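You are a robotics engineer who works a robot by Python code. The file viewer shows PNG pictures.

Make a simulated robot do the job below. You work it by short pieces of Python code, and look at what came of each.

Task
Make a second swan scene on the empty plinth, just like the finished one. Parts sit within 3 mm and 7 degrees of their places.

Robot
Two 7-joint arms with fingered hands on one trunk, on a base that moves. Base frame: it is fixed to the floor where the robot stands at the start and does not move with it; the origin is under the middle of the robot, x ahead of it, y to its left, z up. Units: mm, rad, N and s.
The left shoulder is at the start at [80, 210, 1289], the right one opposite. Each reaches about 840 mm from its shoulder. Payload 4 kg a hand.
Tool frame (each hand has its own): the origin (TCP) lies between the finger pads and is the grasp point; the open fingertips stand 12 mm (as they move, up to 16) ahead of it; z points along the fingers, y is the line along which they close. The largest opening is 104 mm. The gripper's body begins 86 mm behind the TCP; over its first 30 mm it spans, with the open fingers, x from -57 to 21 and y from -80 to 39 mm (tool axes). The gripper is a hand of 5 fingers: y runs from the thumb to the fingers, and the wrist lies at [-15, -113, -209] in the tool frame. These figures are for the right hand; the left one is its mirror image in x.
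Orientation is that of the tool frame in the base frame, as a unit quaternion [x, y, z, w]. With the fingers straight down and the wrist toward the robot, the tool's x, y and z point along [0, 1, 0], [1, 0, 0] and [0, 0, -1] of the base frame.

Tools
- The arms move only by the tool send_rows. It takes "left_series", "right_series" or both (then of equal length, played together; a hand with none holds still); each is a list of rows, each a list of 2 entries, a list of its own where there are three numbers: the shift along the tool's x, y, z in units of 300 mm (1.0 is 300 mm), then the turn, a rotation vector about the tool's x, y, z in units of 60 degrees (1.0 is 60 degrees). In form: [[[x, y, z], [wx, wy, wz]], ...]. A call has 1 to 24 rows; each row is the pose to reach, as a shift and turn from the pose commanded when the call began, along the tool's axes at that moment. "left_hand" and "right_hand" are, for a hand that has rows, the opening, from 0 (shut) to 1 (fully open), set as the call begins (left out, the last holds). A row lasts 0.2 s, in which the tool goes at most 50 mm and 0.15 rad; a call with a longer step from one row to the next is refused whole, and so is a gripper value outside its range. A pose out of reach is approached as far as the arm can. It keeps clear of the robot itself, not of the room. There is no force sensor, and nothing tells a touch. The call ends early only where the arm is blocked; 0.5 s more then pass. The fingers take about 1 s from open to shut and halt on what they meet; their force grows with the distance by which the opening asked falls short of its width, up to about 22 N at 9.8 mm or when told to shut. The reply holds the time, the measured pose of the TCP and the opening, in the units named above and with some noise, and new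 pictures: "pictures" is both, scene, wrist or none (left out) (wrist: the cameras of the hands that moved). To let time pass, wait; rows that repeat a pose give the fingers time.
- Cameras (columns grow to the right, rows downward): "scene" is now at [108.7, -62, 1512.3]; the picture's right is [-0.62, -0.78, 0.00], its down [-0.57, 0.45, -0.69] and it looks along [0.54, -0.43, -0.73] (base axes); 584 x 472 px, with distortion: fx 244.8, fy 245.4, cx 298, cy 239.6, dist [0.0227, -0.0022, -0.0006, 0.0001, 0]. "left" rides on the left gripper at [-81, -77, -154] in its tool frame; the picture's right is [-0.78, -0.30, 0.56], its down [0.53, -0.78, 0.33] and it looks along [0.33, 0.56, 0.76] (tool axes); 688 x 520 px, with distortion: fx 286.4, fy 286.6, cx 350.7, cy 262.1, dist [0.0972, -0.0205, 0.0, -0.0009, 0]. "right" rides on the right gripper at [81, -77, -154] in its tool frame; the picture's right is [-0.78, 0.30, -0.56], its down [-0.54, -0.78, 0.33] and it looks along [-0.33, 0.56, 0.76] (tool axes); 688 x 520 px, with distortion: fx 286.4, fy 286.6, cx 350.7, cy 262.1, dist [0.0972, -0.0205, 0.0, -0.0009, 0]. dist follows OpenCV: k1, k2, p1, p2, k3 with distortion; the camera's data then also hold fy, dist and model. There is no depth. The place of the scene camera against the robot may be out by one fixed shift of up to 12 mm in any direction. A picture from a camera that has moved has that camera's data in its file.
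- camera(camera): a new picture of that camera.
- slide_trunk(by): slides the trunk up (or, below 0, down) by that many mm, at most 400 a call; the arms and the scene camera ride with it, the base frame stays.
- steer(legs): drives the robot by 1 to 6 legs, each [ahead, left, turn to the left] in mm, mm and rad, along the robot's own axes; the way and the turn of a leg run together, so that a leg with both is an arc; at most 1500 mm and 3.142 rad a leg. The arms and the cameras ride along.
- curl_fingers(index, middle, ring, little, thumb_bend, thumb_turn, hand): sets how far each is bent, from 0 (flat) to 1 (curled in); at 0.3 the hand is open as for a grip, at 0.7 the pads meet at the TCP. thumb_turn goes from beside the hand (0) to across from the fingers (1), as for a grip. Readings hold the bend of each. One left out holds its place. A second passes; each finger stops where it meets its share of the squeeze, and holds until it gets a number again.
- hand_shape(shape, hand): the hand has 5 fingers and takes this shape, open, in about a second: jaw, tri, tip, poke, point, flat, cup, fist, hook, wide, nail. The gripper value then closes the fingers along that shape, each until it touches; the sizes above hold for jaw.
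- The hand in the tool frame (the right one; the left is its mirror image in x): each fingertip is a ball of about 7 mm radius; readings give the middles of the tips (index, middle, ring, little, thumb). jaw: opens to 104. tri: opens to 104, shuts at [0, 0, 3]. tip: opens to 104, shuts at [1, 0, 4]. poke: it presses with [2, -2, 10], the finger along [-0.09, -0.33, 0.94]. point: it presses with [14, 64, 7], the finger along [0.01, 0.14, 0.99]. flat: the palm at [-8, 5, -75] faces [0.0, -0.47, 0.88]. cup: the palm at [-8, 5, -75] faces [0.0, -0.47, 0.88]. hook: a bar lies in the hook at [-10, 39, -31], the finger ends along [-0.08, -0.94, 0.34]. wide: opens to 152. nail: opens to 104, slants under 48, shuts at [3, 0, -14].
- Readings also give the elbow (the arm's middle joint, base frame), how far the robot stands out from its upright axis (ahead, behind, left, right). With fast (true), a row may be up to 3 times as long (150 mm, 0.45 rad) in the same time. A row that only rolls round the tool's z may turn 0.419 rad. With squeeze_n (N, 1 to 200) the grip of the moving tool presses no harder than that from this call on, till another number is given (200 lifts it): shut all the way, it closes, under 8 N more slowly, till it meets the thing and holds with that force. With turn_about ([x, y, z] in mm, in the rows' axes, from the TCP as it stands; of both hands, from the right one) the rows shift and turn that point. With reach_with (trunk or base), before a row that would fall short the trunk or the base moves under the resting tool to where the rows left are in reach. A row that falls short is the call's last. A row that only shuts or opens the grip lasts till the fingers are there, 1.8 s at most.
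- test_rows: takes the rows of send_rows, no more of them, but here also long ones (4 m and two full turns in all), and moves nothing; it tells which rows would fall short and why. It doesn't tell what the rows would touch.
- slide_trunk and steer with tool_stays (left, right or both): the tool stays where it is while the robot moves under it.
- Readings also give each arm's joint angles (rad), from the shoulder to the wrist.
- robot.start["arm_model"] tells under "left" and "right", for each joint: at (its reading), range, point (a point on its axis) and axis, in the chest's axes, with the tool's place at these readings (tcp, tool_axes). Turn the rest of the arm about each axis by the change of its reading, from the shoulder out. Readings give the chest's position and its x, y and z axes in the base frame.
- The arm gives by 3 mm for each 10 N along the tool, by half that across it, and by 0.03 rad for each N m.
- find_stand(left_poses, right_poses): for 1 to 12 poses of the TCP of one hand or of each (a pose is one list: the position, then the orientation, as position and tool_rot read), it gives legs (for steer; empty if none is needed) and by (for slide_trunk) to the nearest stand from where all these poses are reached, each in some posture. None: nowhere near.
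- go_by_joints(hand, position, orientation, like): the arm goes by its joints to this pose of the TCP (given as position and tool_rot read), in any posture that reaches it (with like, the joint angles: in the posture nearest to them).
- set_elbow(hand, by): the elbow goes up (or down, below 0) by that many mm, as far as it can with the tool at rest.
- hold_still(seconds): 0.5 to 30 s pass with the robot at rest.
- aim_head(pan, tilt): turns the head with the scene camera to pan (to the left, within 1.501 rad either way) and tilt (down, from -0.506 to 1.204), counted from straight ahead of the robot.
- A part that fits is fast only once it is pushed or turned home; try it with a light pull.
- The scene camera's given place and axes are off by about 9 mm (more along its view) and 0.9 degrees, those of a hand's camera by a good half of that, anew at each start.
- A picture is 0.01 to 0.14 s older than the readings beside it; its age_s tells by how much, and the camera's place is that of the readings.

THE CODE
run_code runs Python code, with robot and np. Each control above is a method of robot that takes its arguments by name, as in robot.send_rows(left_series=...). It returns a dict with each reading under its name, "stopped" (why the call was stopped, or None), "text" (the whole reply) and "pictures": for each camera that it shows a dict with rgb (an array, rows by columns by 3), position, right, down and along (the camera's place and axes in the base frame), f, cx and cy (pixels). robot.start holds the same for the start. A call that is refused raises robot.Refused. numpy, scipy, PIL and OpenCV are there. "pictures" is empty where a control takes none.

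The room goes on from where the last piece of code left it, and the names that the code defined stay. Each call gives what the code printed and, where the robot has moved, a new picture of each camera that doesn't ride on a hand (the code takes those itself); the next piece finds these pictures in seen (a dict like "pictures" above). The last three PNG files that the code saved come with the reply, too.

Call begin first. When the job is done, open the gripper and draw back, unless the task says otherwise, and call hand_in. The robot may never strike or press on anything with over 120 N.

Request:
begin()

```text
The code runs in /workdir/runs/start0.
t: 0.0
left_position: [476.3, -12.5, 1089.6]
left_tool_rot: [0.708, 0.706, 0.0, 0.0]
left_gripper_width: 103.8
left_shape: jaw
left_bend: [0.3, 0.3, 0.3, 0.3, 0.3, 0.97]
left_fingertips: [[-6.0, 58.4, 2.5], [11.1, 59.1, 3.8], [27.7, 60.2, -0.2], [42.9, 56.7, -19.4], [0.4, -59.1, 1.6]]
left_joint angles: [-0.604, 0.712, -0.04, 1.775, -0.365, -1.922, 0.412]
left_elbow: [230.1, 109.0, 1051.0]
right_position: [314.1, -342.5, 1041.0]
right_tool_rot: [0.707, 0.707, 0.001, -0.001]
right_gripper_width: 103.6
right_shape: jaw
right_bend: [0.3, 0.3, 0.3, 0.3, 0.3, 0.97]
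right_fingertips: [[6.3, 58.1, 3.5], [-11.4, 59.4, 4.1], [-27.7, 59.0, -0.2], [-42.6, 57.6, -19.3], [0.1, -58.4, 2.2]]
right_joint angles: [1.213, 0.208, -0.344, 2.356, 0.607, -2.007, -0.443]
right_elbow: [91.0, -251.3, 991.5]
trunk travel left (down, up): [-664.0, 176.0]
robot x, y, heading: [0.5, -1.3, 0.004]
stands out: [552.0, 270.0, 299.0, 405.0]
chest position: [2.2, -2.4, 1289.2]
chest axes: [[1.0, 0.0, -0.0018], [0.0, 1.0, 0.001], [0.0018, -0.001, 1.0]]
head pan, tilt: [-0.674, 0.813]
at 0 s; pictures: scene
```

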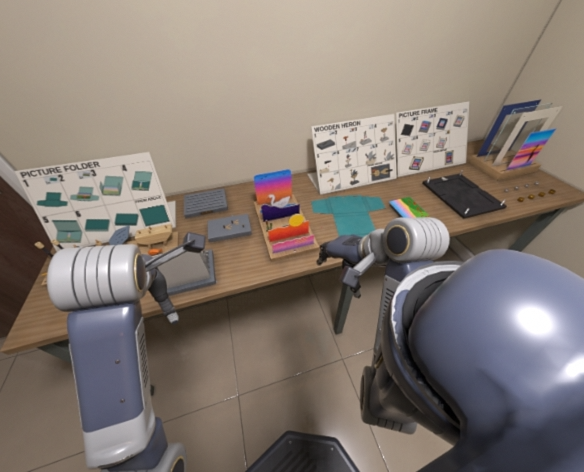

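```python
from PIL import Image
import cv2, json
def save(p,name,scale=2,crop=None):
    a=p['rgb'] if isinstance(p,dict) else p
    a=np.asarray(a).astype(np.uint8)
    if crop: a=a[crop[1]:crop[3],crop[0]:crop[2]]
    Image.fromarray(a).resize((int(a.shape[1]*scale),int(a.shape[0]*scale)),Image.LANCZOS).save(name)
print(robot.start.keys())
print(robot.start['arm_model'])
p=robot.start['pictures']['scene']
print({k:v for k,v in p.items() if k!='rgb'})
save(p,'a.png',4,(0,120,340,340))
l=robot.camera(camera='left'); r=robot.camera(camera='right')
print(l['text'])
save(l['pictures']['left'],'l.png',1.5);save(r['pictures']['right'],'r.png',1.5)
```

```text
dict_keys(['stopped', 'text', 't', 'left_position', 'left_tool_rot', 'left_gripper_width', 'left_shape', 'left_bend', 'left_fingertips', 'left_joint angles', 'left_elbow', 'right_position', 'right_tool_rot', 'right_gripper_width', 'right_shape', 'right_bend', 'right_fingertips', 'right_joint angles', 'right_elbow', 'trunk travel left (down, up)', 'robot x, y, heading', 'stands out', 'chest position', 'chest axes', 'head pan, tilt', 'pictures', 'arm_model'])
{'left': {'at': [-0.60301, 0.71262, -0.03997, 1.77448, -0.36512, -1.92178, 0.41242], 'range': [[-1.8675, 1.8675], [-1.15192, 2.16421], [-2.56563, 2.56563], [0.03491, 2.56563], [-2.86234, 2.86234], [-2.00713, 2.00713], [-3.00197, 3.00197]], 'point': [[77.5, 211.3, 70.0], [77.6, 211.3, 0.0], [126.2, 177.8, -67.9], [227.6, 109.0, -239.6], [260.4, 82.0, -151.3], [357.8, 5.2, 10.7], [400.1, 5.1, -45.0]], 'axis': [[-0.0018, 0.001, 1.0], [-0.5672, -0.8236, -0.0002], [-0.5399, 0.3716, 0.7553], [-0.5916, -0.8058, -0.0265], [-0.4771, 0.3764, -0.7941], [-0.3205, -0.9159, -0.2416], [-0.6043, 0.0014, 0.7967]], 'slides': [False, False, False, False, False, False, False], 'tcp': [471.9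, -10.1, -198.1], 'tool_axes': [[0.0013, 1.0, -0.0008], [1.0, -0.0013, 0.0031], [0.0031, -0.0008, -1.0]]}, 'right': {'at': [1.21265, 0.20857, -0.34313, 2.35707, 0.60737, -2.00661, -0.44366], 'range': [[-1.8675, 1.8675], [-1.15192, 2.16421], [-2.56563, 2.56563], [0.03491, 2.56563], [-2.86234, 2.86234], [-2.00713, 2.00713], [-3.00197, 3.00197]], 'point': [[77.5, -208.7, 70.4], [77.6, -208.7, 0.4], [84.3, -226.3, -87.6], [87.2, -252.3, -296.9], [115.3, -276.3, -206.1], [196.5, -355.5, -36.5], [238.7, -355.5, -92.3]], 'axis': [[0.0018, -0.001, -1.0], [-0.9366, -0.3505, -0.0014], [0.0743, -0.1948, -0.978], [-0.7667, -0.6383, 0.0689], [0.3979, -0.3883, 0.8312], [-0.3421, -0.9035, -0.2583], [0.6037, -0.0007, -0.7972]], 'slides': [False, False, False, False, False, False, False], 'tcp': [310.4, -340.6, -245.5], 'tool_axes': [[-0.0002, 1.0, -0.001], [1.0, 0.0002, 0.0024], [0.0024, -0.001, -1.0]]}}
{'position': array([ 108.7,  -62. , 1512.3]), 'right': array([-6.235e-01, -7.818e-01,  4.000e-04]), 'down': array([-0.569 ,  0.4535, -0.686 ]), 'along': array([ 0.5361, -0.4279, -0.7276]), 'f': 244.8, 'cx': 298.0, 'cy': 239.6, 'fy': 245.4, 'dist': array([ 0.0227, -0.0022, -0.0006,  0.0001,  0.    ]), 'model': 'radial', 'age_s': 0.042}
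taken
at 0 s; pictures: a.png, l.png, r.png
```

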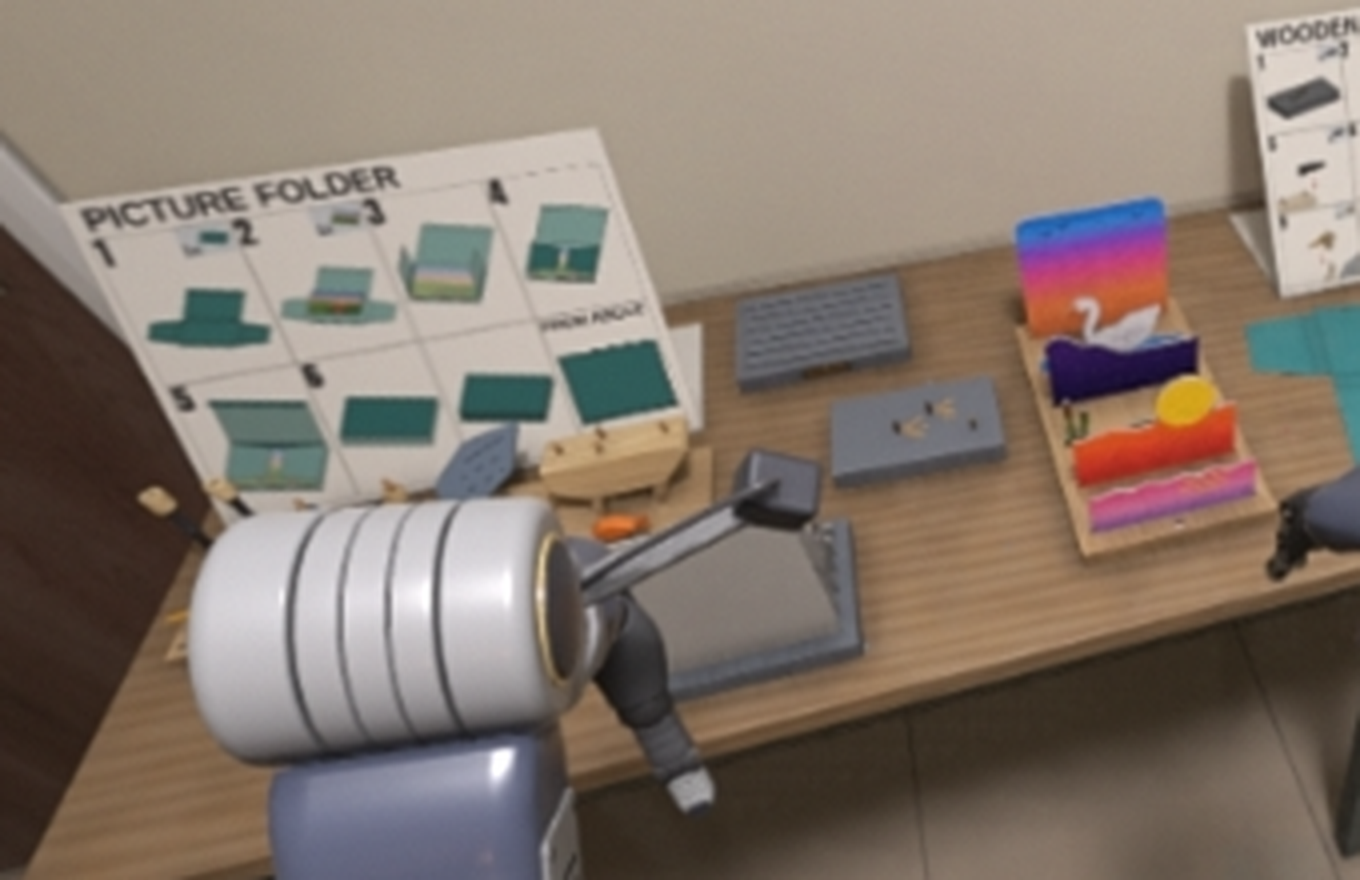

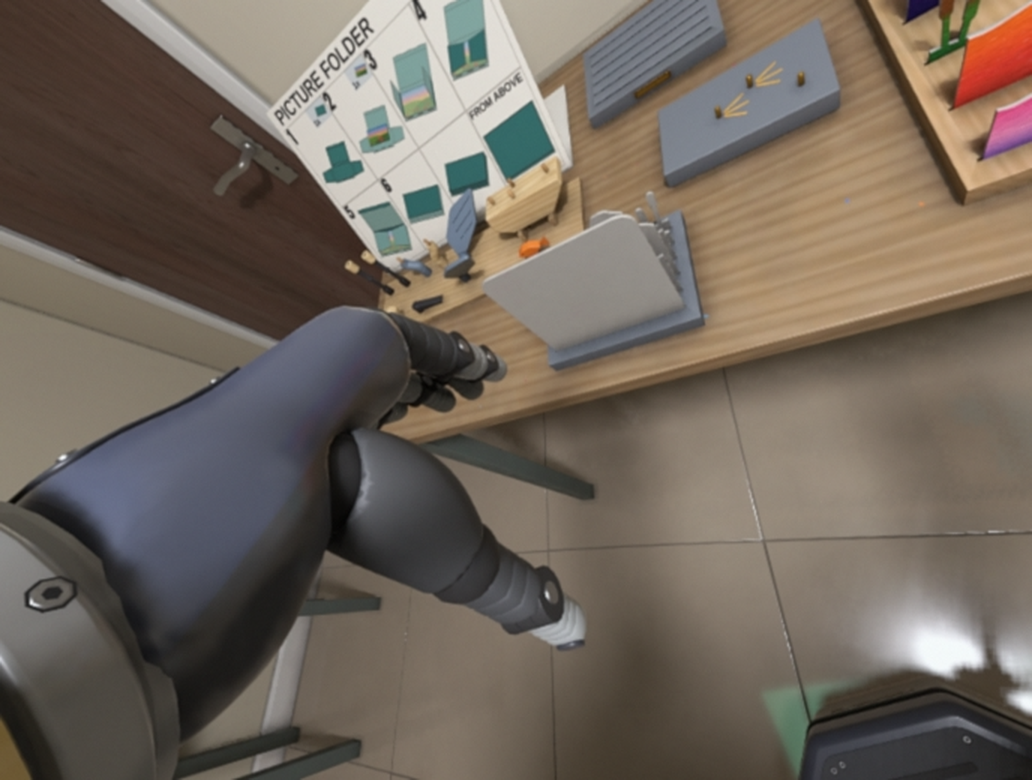

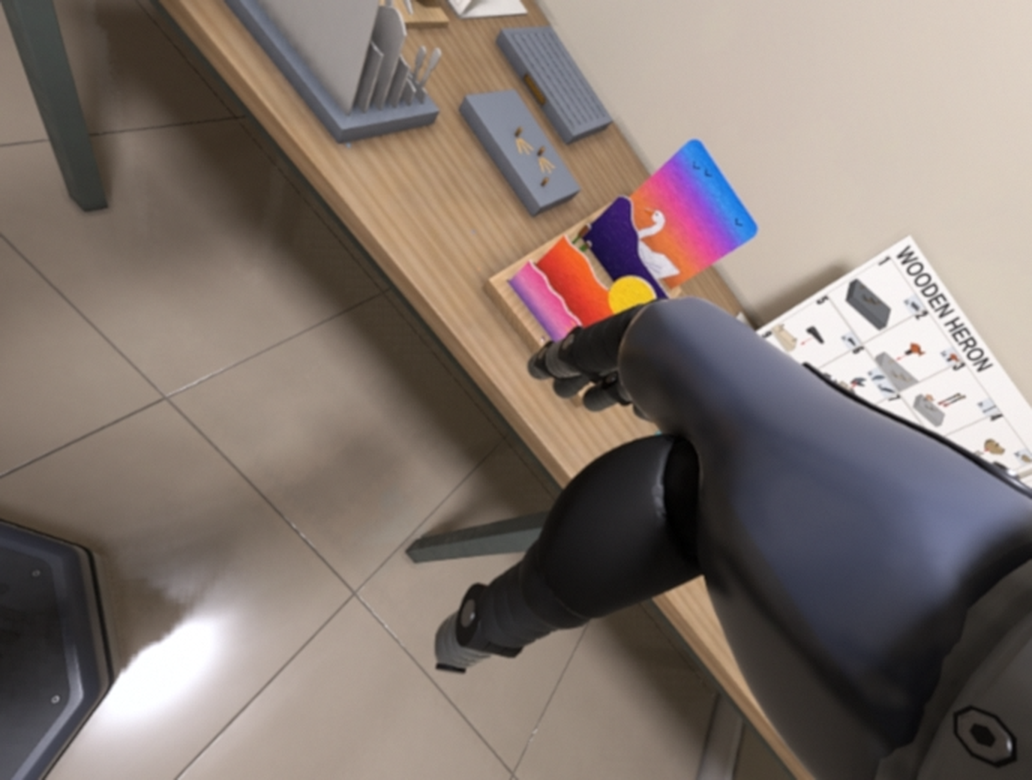

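```python
from scipy.spatial.transform import Rotation as R
def K(p): return np.array([[p['f'],0,p['cx']],[0,p.get('fy',p['f']),p['cy']],[0,0,1.]])
def Rc(p):
    M=np.array([p['right'],p['down'],p['along']]).T
    u,s,vt=np.linalg.svd(M); return u@vt
def ray(p,uv):
    n=cv2.undistortPoints(np.array([[uv]],float),K(p),np.array(p['dist'],float))[0,0]
    d=Rc(p)@np.array([n[0],n[1],1.]); return np.array(p['position'],float),d/np.linalg.norm(d)
def onz(p,uv,z):
    o,d=ray(p,uv); return o+d*(z-o[2])/d[2]
def proj(p,X):
    X=np.atleast_2d(np.array(X,float)); Y=(X-p['position'])@Rc(p)
    uv,_=cv2.projectPoints(Y,np.zeros(3),np.zeros(3),K(p),np.array(p['dist'],float)); return uv[:,0]
def tri(obs):
    A=np.zeros((3,3));b=np.zeros(3);rs=[]
    for p,uv in obs:
        o,d=ray(p,uv);M=np.eye(3)-np.outer(d,d);A+=M;b+=M@o;rs.append((o,M))
    X=np.linalg.solve(A,b); return X,[round(float(np.linalg.norm(M@(X-o))),1) for o,M in rs]
np.set_printoptions(precision=2,suppress=True,linewidth=150)
S0=robot.start['pictures']['scene'];L0=l['pictures']['left'];R0=r['pictures']['right']
def s15(u,v): return (u/1.5,v/1.5)
print('heron base corner',tri([(L0,s15(838,95)),(R0,s15(531,207)),(S0,(1003/4,120+440/4))]))
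print('model corner',tri([(L0,s15(703,315)),(R0,s15(338,128)),(S0,(861/4,120+637/4))]))
print('rack corner',tri([(L0,s15(965,200)),(R0,s15(488,285)),(S0,(1090/4,120+552/4))]))
print('plinth corner',tri([(L0,s15(724,35)),(R0,s15(567,133)),(S0,(908/4,120+345/4))]))
a=robot.aim_head(pan=0,tilt=0.75); save(a['pictures']['scene'],'a.png',2)
a=robot.aim_head(pan=0.9,tilt=0.6); save(a['pictures']['scene'],'b.png',2)
a=robot.aim_head(pan=-1.3,tilt=0.5); save(a['pictures']['scene'],'c.png',2)
```

```text
heron base corner (array([ 775.14, -338.18,  828.65]), [8.4, 8.5, 12.3])
model corner (array([ 639.76, -128.54,  839.35]), [9.1, 6.6, 8.3])
rack corner (array([ 624.66, -337.48,  802.29]), [6.6, 5.4, 11.7])
plinth corner (array([ 952.05, -328.5 ,  841.91]), [9.6, 4.0, 12.5])
at 6 s; pictures: scene, a.png, b.png, c.png
```

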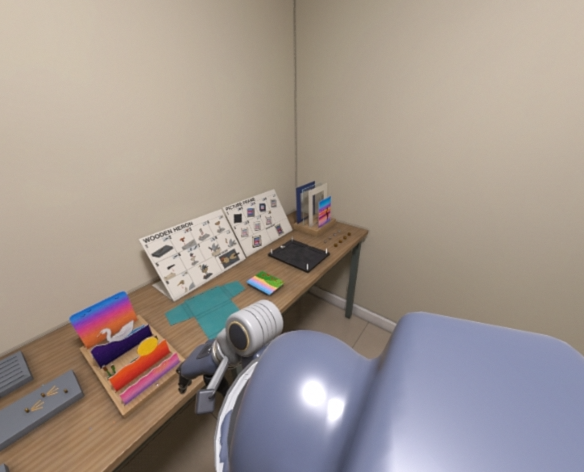

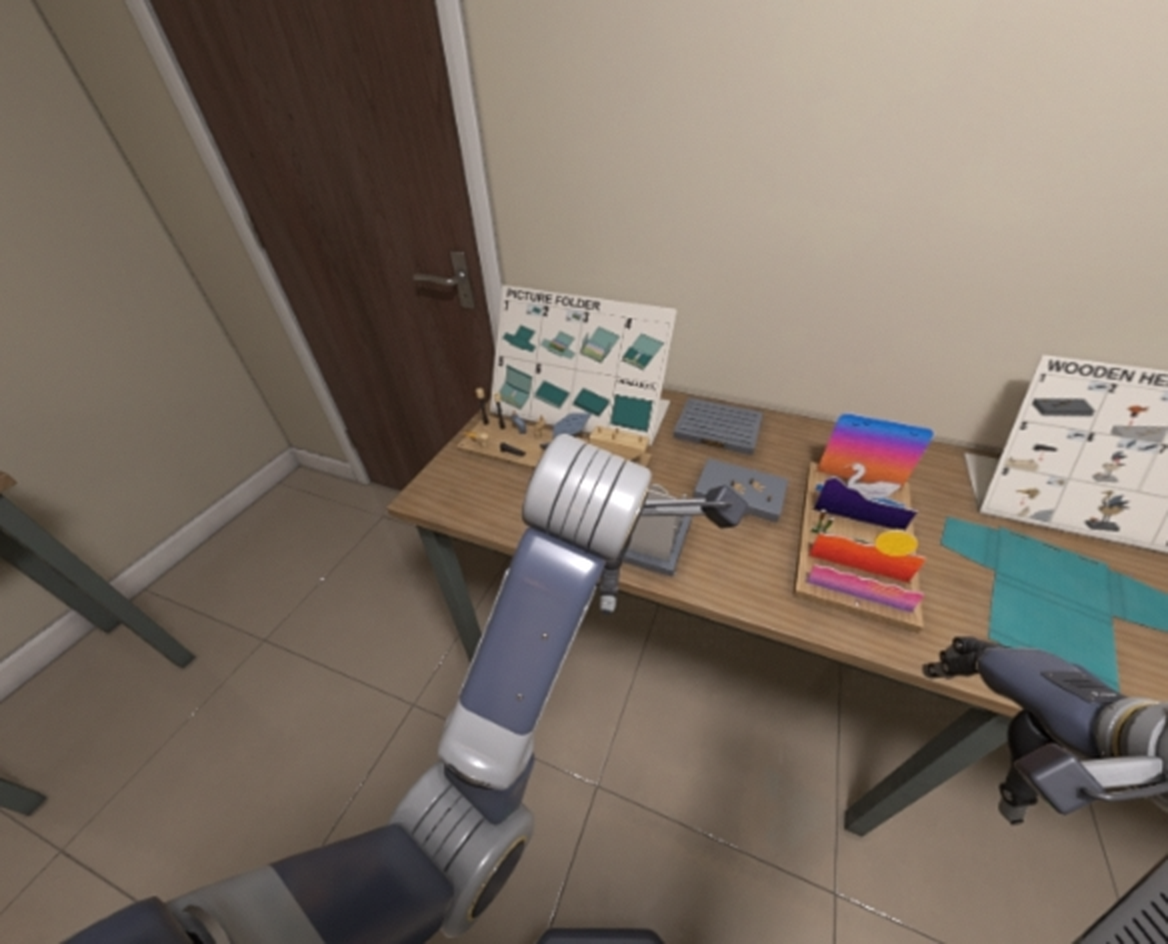

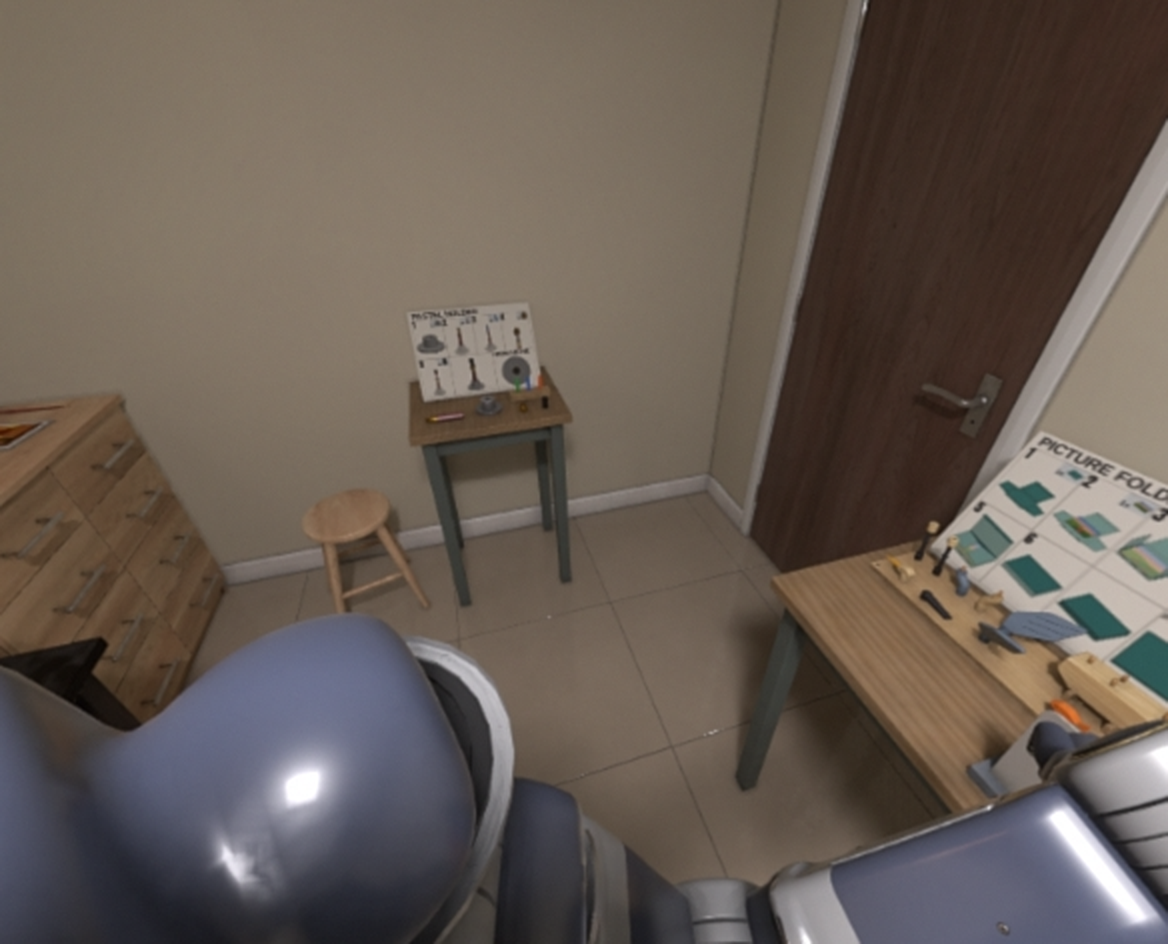

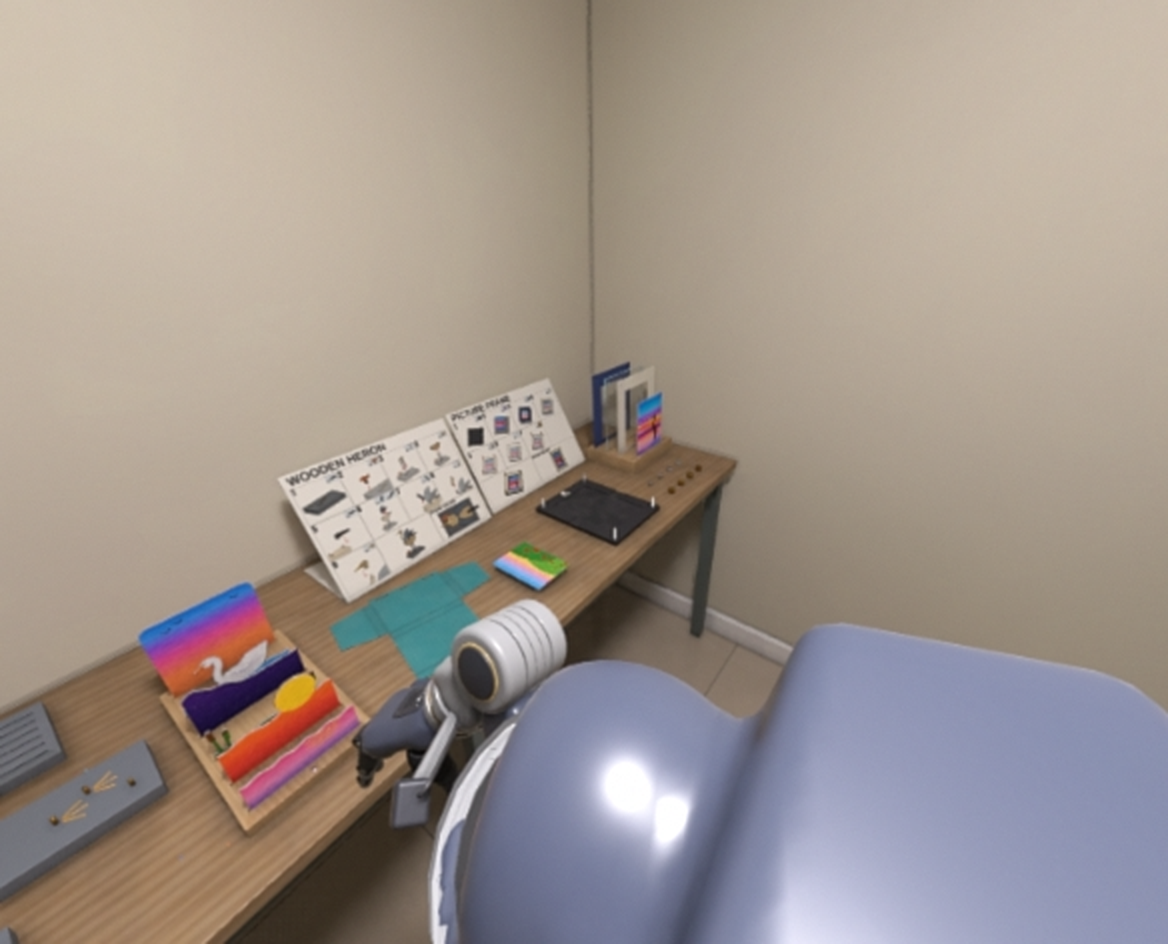

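```python
a=robot.aim_head(pan=-0.25,tilt=0.8); S1=a['pictures']['scene']; save(S1,'a.png',2.5)
rs=[robot.hold_still(seconds=0.5) for i in range(6)]
for x in rs: print(x['left_position'],x['left_tool_rot'],x['robot x, y, heading'],x['chest position'])
for uv in [(3,347),(160,312),(330,270),(583,200)]:
    print(onz(S0,uv,805))
```

```text
[476.4, -12.3, 1089.4] [0.708, 0.706, -0.001, -0.001] [0.5, -1.3, 0.004] [2.2, -2.4, 1289.2]
[476.4, -12.3, 1089.4] [0.708, 0.706, -0.001, -0.001] [0.5, -1.3, 0.004] [2.2, -2.4, 1289.2]
[476.4, -12.3, 1089.4] [0.708, 0.706, -0.001, -0.001] [0.5, -1.3, 0.004] [2.2, -2.4, 1289.2]
[476.4, -12.3, 1089.4] [0.708, 0.706, -0.001, -0.001] [0.5, -1.3, 0.004] [2.2, -2.4, 1289.2]
[476.4, -12.3, 1089.4] [0.708, 0.706, -0.001, -0.001] [0.5, -1.3, 0.004] [2.2, -2.4, 1289.2]
[476.4, -12.3, 1089.4] [0.708, 0.706, -0.001, -0.001] [0.5, -1.3, 0.004] [2.2, -2.4, 1289.2]
[818.37 409.93 805.  ]
[655.62  46.16 805.  ]
[ 443.17 -474.55  805.  ]
[   15.12 -1643.01   805.  ]
at 10 s; pictures: scene, a.png
```

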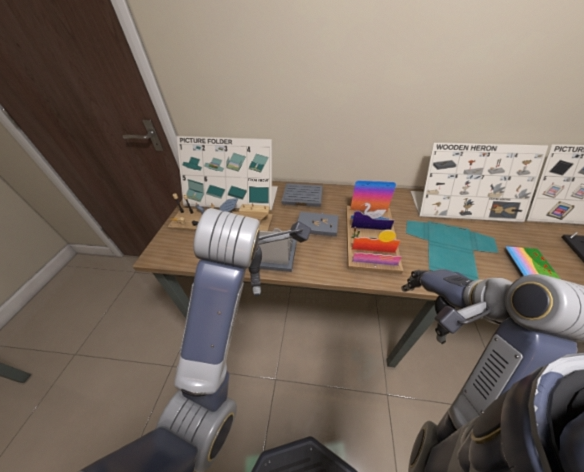

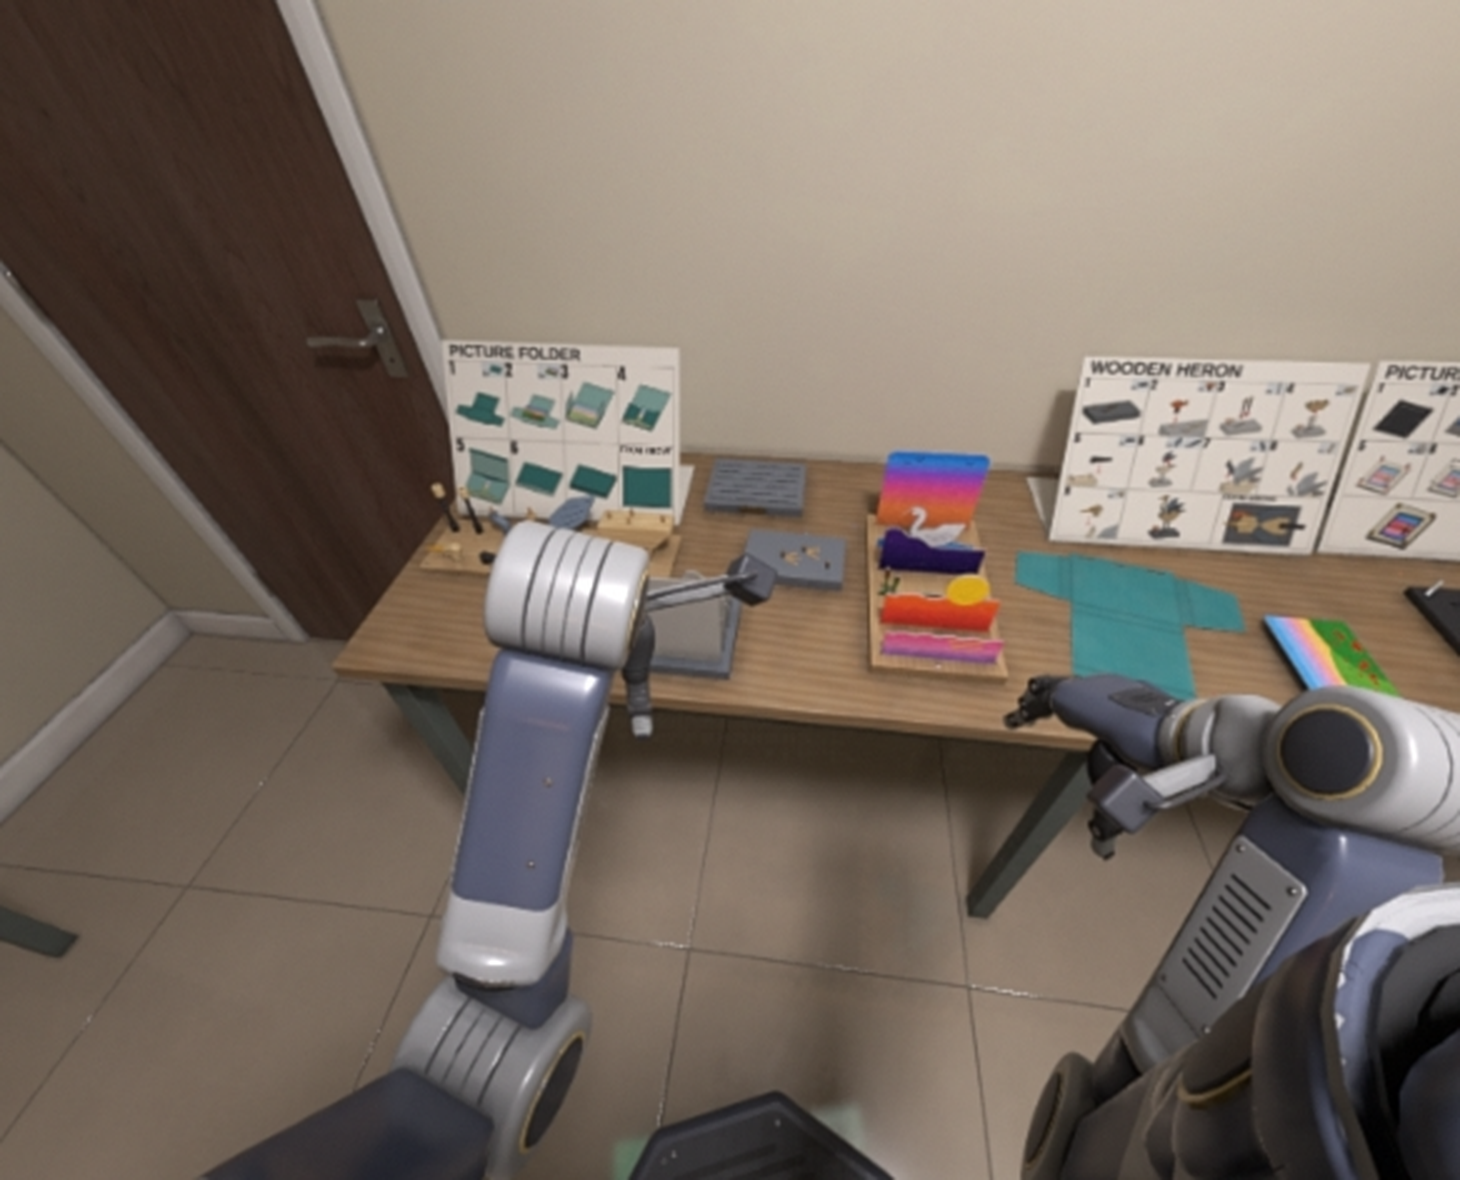

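```python
ST={'last':rs[-1]}
def upd(x):
    if 'left_position' in x: ST['last']=x
    if x.get('stopped'): print('STOPPED:',x['stopped'])
    return x
def pose(h,x=None):
    x=x or ST['last']; return np.array(x[h+'_position'],float),R.from_quat(x[h+'_tool_rot'])
def show(x=None):
    x=x or ST['last']
    for k in ['t','left_position','left_tool_rot','left_gripper_width','left_joint angles','left_elbow','right_position','right_tool_rot','right_gripper_width','right_joint angles','right_elbow','robot x, y, heading','chest position','stands out','trunk travel left (down, up)']: print(k,x[k])
x=upd(robot.slide_trunk(by=100))
x=upd(robot.steer(legs=[[0,0,-0.385]]))
show()
a=upd(robot.aim_head(pan=0,tilt=0.8)); S2=a['pictures']['scene']; save(S2,'a.png',2.5)
```

```text
t 13.8
left_position [436.6, -191.8, 1188.2]
left_tool_rot [0.831, 0.556, 0.0, -0.001]
left_gripper_width 103.8
left_joint angles [-0.6, 0.716, -0.04, 1.773, -0.365, -1.925, 0.41]
left_elbow [255.3, 12.2, 1148.6]
right_position [159.5, -436.9, 1141.5]
right_tool_rot [0.831, 0.556, 0.0, -0.001]
right_gripper_width 103.6
right_joint angles [1.208, 0.211, -0.34, 2.358, 0.607, -2.011, -0.44]
right_elbow [-14.4, -267.7, 1090.8]
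robot x, y, heading [0.6, -2.3, -0.392]
chest position [3.1, -2.1, 1388.6]
stands out [553.0, 270.0, 299.0, 404.0]
trunk travel left (down, up) [-763.0, 77.0]
at 15 s; pictures: scene, a.png
```

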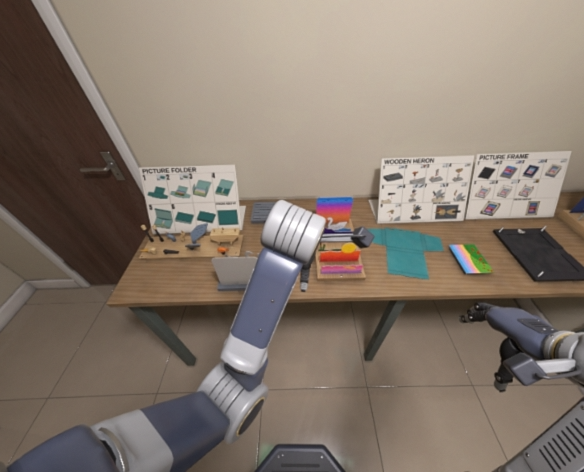

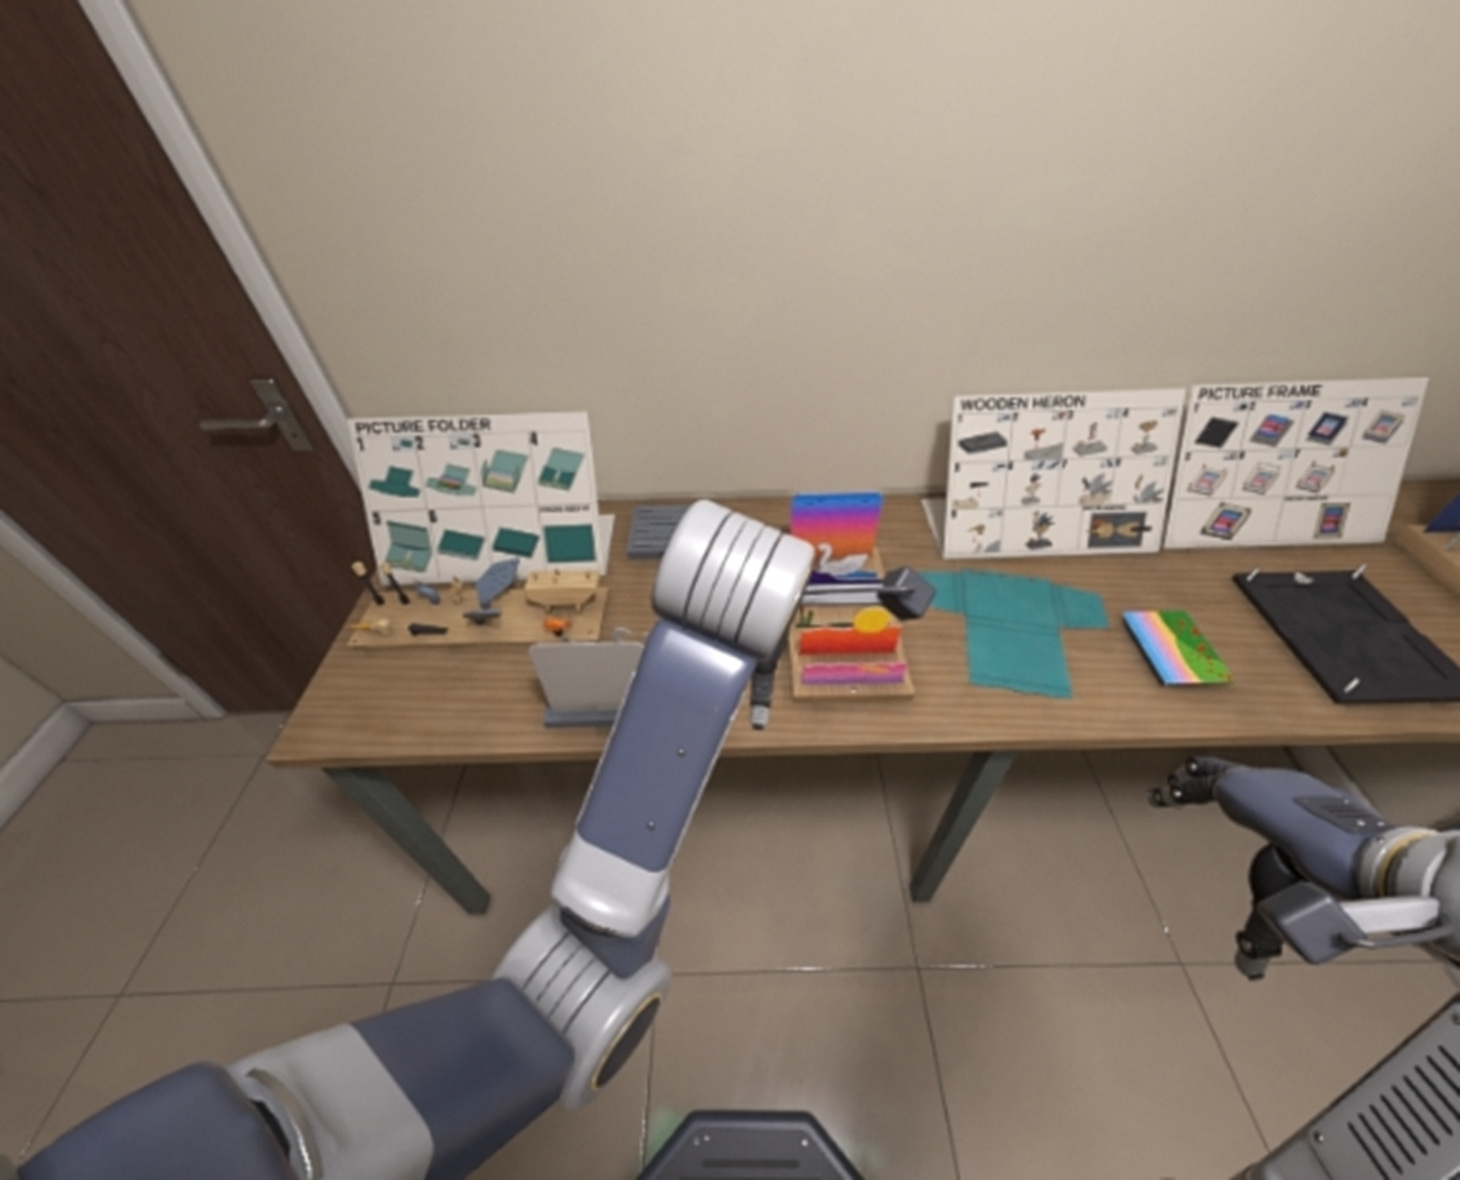

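```python
e1=onz(S2,(280/2.5,760/2.5),805);e2=onz(S2,(1450/2.5,733/2.5),805);print(e1,e2,np.arctan2(*(e1-e2)[[1,0]])-np.pi/2)
TH=-0.37
RW=R.from_euler('z',TH)
def toW(X): return RW.inv().apply(X)
def toB(X): return RW.apply(X)
DOWN=R.from_matrix(np.array([[0,1,0],[1,0,0],[0,0,-1.]]).T)
def poseW(h,x=None):
    p,r=pose(h,x); return toW(p),RW.inv()*r
def camW(p):
    q=dict(p)
    for k in ['position','right','down','along']: q[k]=toW(np.array(p[k],float))
    return q
CMD={}
def sync(h=None):
    for hh in ([h] if h else ['left','right']): CMD[hh]=poseW(hh)
sync()
def rows_to(h,wps,step=40,astep=0.12):
    p0,r0=CMD[h]; rows=[]; pa,ra=p0,r0; ps=[]
    for (pb,rb) in wps:
        pb=np.array(pb,float); rb=ra if rb is None else rb
        rv=(ra.inv()*rb).as_rotvec()
        n=max(1,int(np.ceil(max(np.linalg.norm(pb-pa)/step,np.linalg.norm(rv)/astep)-1e-6)))
        for i in range(1,n+1):
            ps.append((pa+(pb-pa)*i/n, ra*R.from_rotvec(rv*i/n)))
        pa,ra=pb,rb
    return ps
def enc(base,ps):
    p0,r0=base
    return [[(r0.inv().apply(p-p0)/300).tolist(),((r0.inv()*r).as_rotvec()/np.radians(60)).tolist()] for p,r in ps]
def test(h,p,r=None):
    r=CMD[h][1] if r is None else r
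    return robot.test_rows(**{h+'_series':enc(CMD[h],[(np.array(p,float),r)])})['text']
def path(h,wps,step=40,astep=0.12,grip=None,**kw):
    ps=rows_to(h,wps,step,astep)
    while ps:
        ch,ps=ps[:24],ps[24:]
        args={h+'_series':enc(CMD[h],ch)}
        if grip is not None: args[h+'_hand']=grip; grip=None
        x=upd(robot.send_rows(**args,**kw))
        p,r=poseW(h); err=np.linalg.norm(p-ch[-1][0]); ea=(r.inv()*ch[-1][1]).magnitude()
        if x.get('stopped') or err>8 or ea>0.06:
            print('OFF',h,err,ea,x['text'][:400]); sync(h); raise RuntimeError('move fell short')
        CMD[h]=ch[-1]
    return x
def move(h,p,r=None,**kw): return path(h,[(p,r)],**kw)
def pr(h):
    p,r=poseW(h); print(h,p,'rot vs DOWN(deg)',np.degrees((r*DOWN.inv()).as_rotvec()),'cmd',CMD[h][0],'w',ST['last'][h+'_gripper_width'],'q',ST['last'][h+'_joint angles'],'chest z',ST['last']['chest position'][2])
pr('left');pr('right')
print(test('left',[380,400,1188]))
```

```text
[803.97 397.48 805.  ] [  188.34 -1211.02   805.  ] -0.36553467358083735
left [ 476.29  -21.74 1188.9 ] rot vs DOWN(deg) [ 0.06  0.09 -1.23] cmd [ 476.29  -21.74 1188.9 ] w 103.8 q [-0.602, 0.716, -0.04, 1.773, -0.365, -1.925, 0.412] chest z 1386.9
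right [ 307.48 -349.46 1140.8 ] rot vs DOWN(deg) [ 0.06  0.09 -1.23] cmd [ 307.48 -349.46 1140.8 ] w 103.6 q [1.21, 0.211, -0.34, 2.358, 0.609, -2.011, -0.442] chest z 1386.9
every row is in reach
left fingertips at the last pose, as now bent (base frame): [[550.0, 209.0, 1185.0], [557.0, 224.0, 1184.0], [565.0, 240.0, 1188.0], [568.0, 255.0, 1207.0], [444.0, 259.0, 1186.0]]
at 15 s; pictures: scene
```

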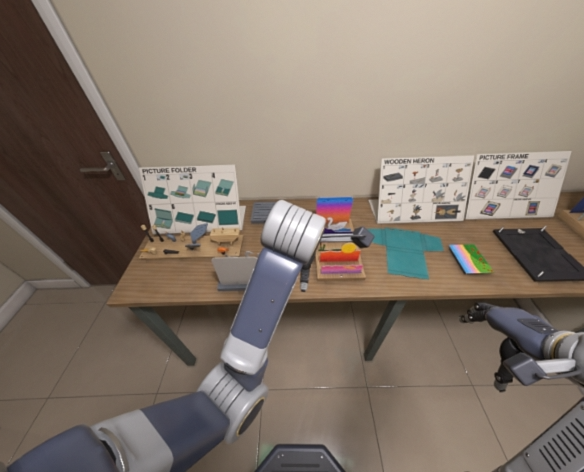

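```python
move('left',[380,400,1188],DOWN); pr('left')
def cam(n): return camW(robot.camera(camera=n)['pictures'][n])
S3=cam('scene'); save(S3,'a.png',6,(190,170,400,320))
for n,uv in dict(base=(300,445),edge=(300,299),wall=(280,199)).items(): print(n,onz(S3,uv,805),onz(S3,uv,300))
```

```text
left [ 380.13  402.07 1186.3 ] rot vs DOWN(deg) [ 0.19 -0.13  0.01] cmd [ 380.  400. 1188.] w 103.8 q [-0.106, 1.25, 1.342, 2.059, -0.682, -2.014, -1.583] chest z 1390.5
base [195.9   -9.32 805.  ] [236.3  -13.34 300.  ]
edge [608.85 -21.01 805.  ] [906.78 -32.32 300.  ]
wall [1228.76   71.35  805.  ] [1913.27  117.64  300.  ]
at 18 s; pictures: scene, a.png
```

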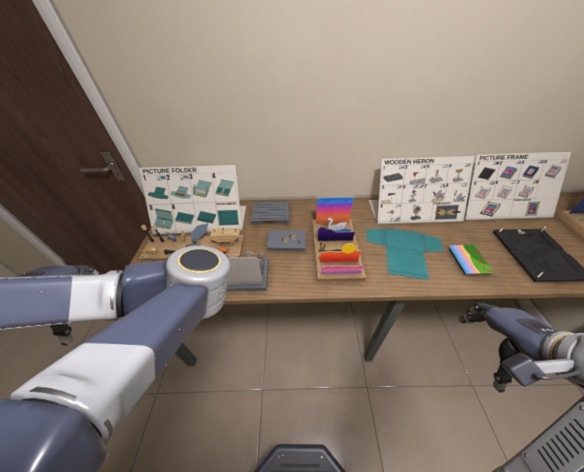

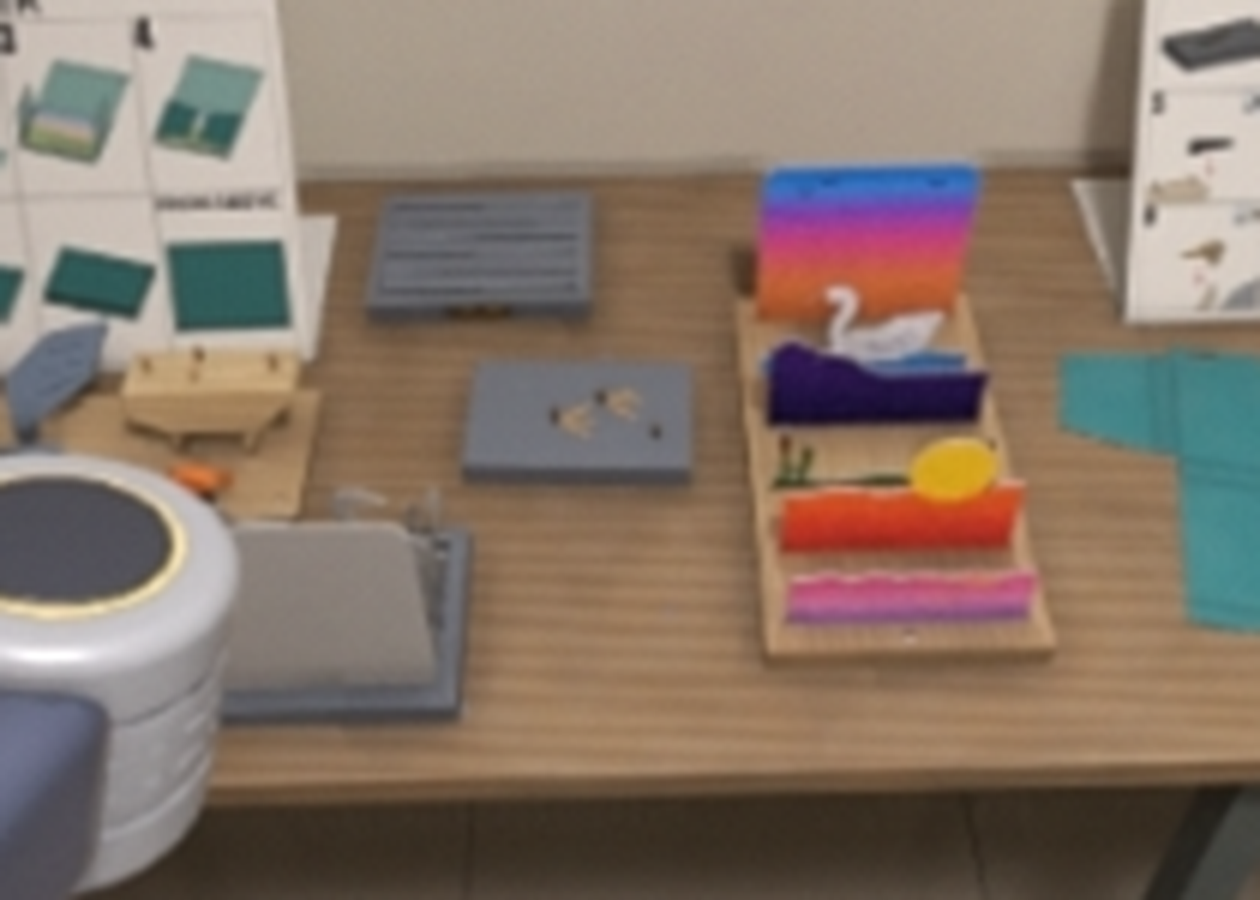

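```python
print(toW(ST['last']['left_elbow']),toW(ST['last']['right_elbow']))
x=upd(robot.steer(legs=[[280,0,0.022]])); sync(); show()
a=upd(robot.aim_head(pan=0,tilt=1.0)); S4=camW(a['pictures']['scene']); save(S4,'a.png',2.5)
save(cam('left'),'l.png',1.5); save(cam('right'),'r.png',1.5)
```

```text
[ 362.81  151.66 1292.8 ] [  83.84 -253.22 1094.6 ]
t 21.1
left_position [752.8, 144.8, 1186.5]
left_tool_rot [0.819, 0.574, 0.002, 0.0]
left_gripper_width 103.8
left_joint angles [-0.105, 1.251, 1.342, 2.059, -0.682, -2.018, -1.585]
left_elbow [652.8, -84.6, 1292.5]
right_position [426.9, -536.0, 1140.8]
right_tool_rot [0.825, 0.565, 0.0, -0.001]
right_gripper_width 103.6
right_joint angles [1.21, 0.202, -0.342, 2.358, 0.604, -2.004, -0.449]
right_elbow [249.1, -371.4, 1093.9]
robot x, y, heading [255.0, -103.6, -0.369]
chest position [261.3, -104.3, 1389.9]
stands out [448.0, 270.0, 473.0, 404.0]
trunk travel left (down, up) [-765.0, 75.0]
at 22 s; pictures: scene, a.png, l.png, r.png
```

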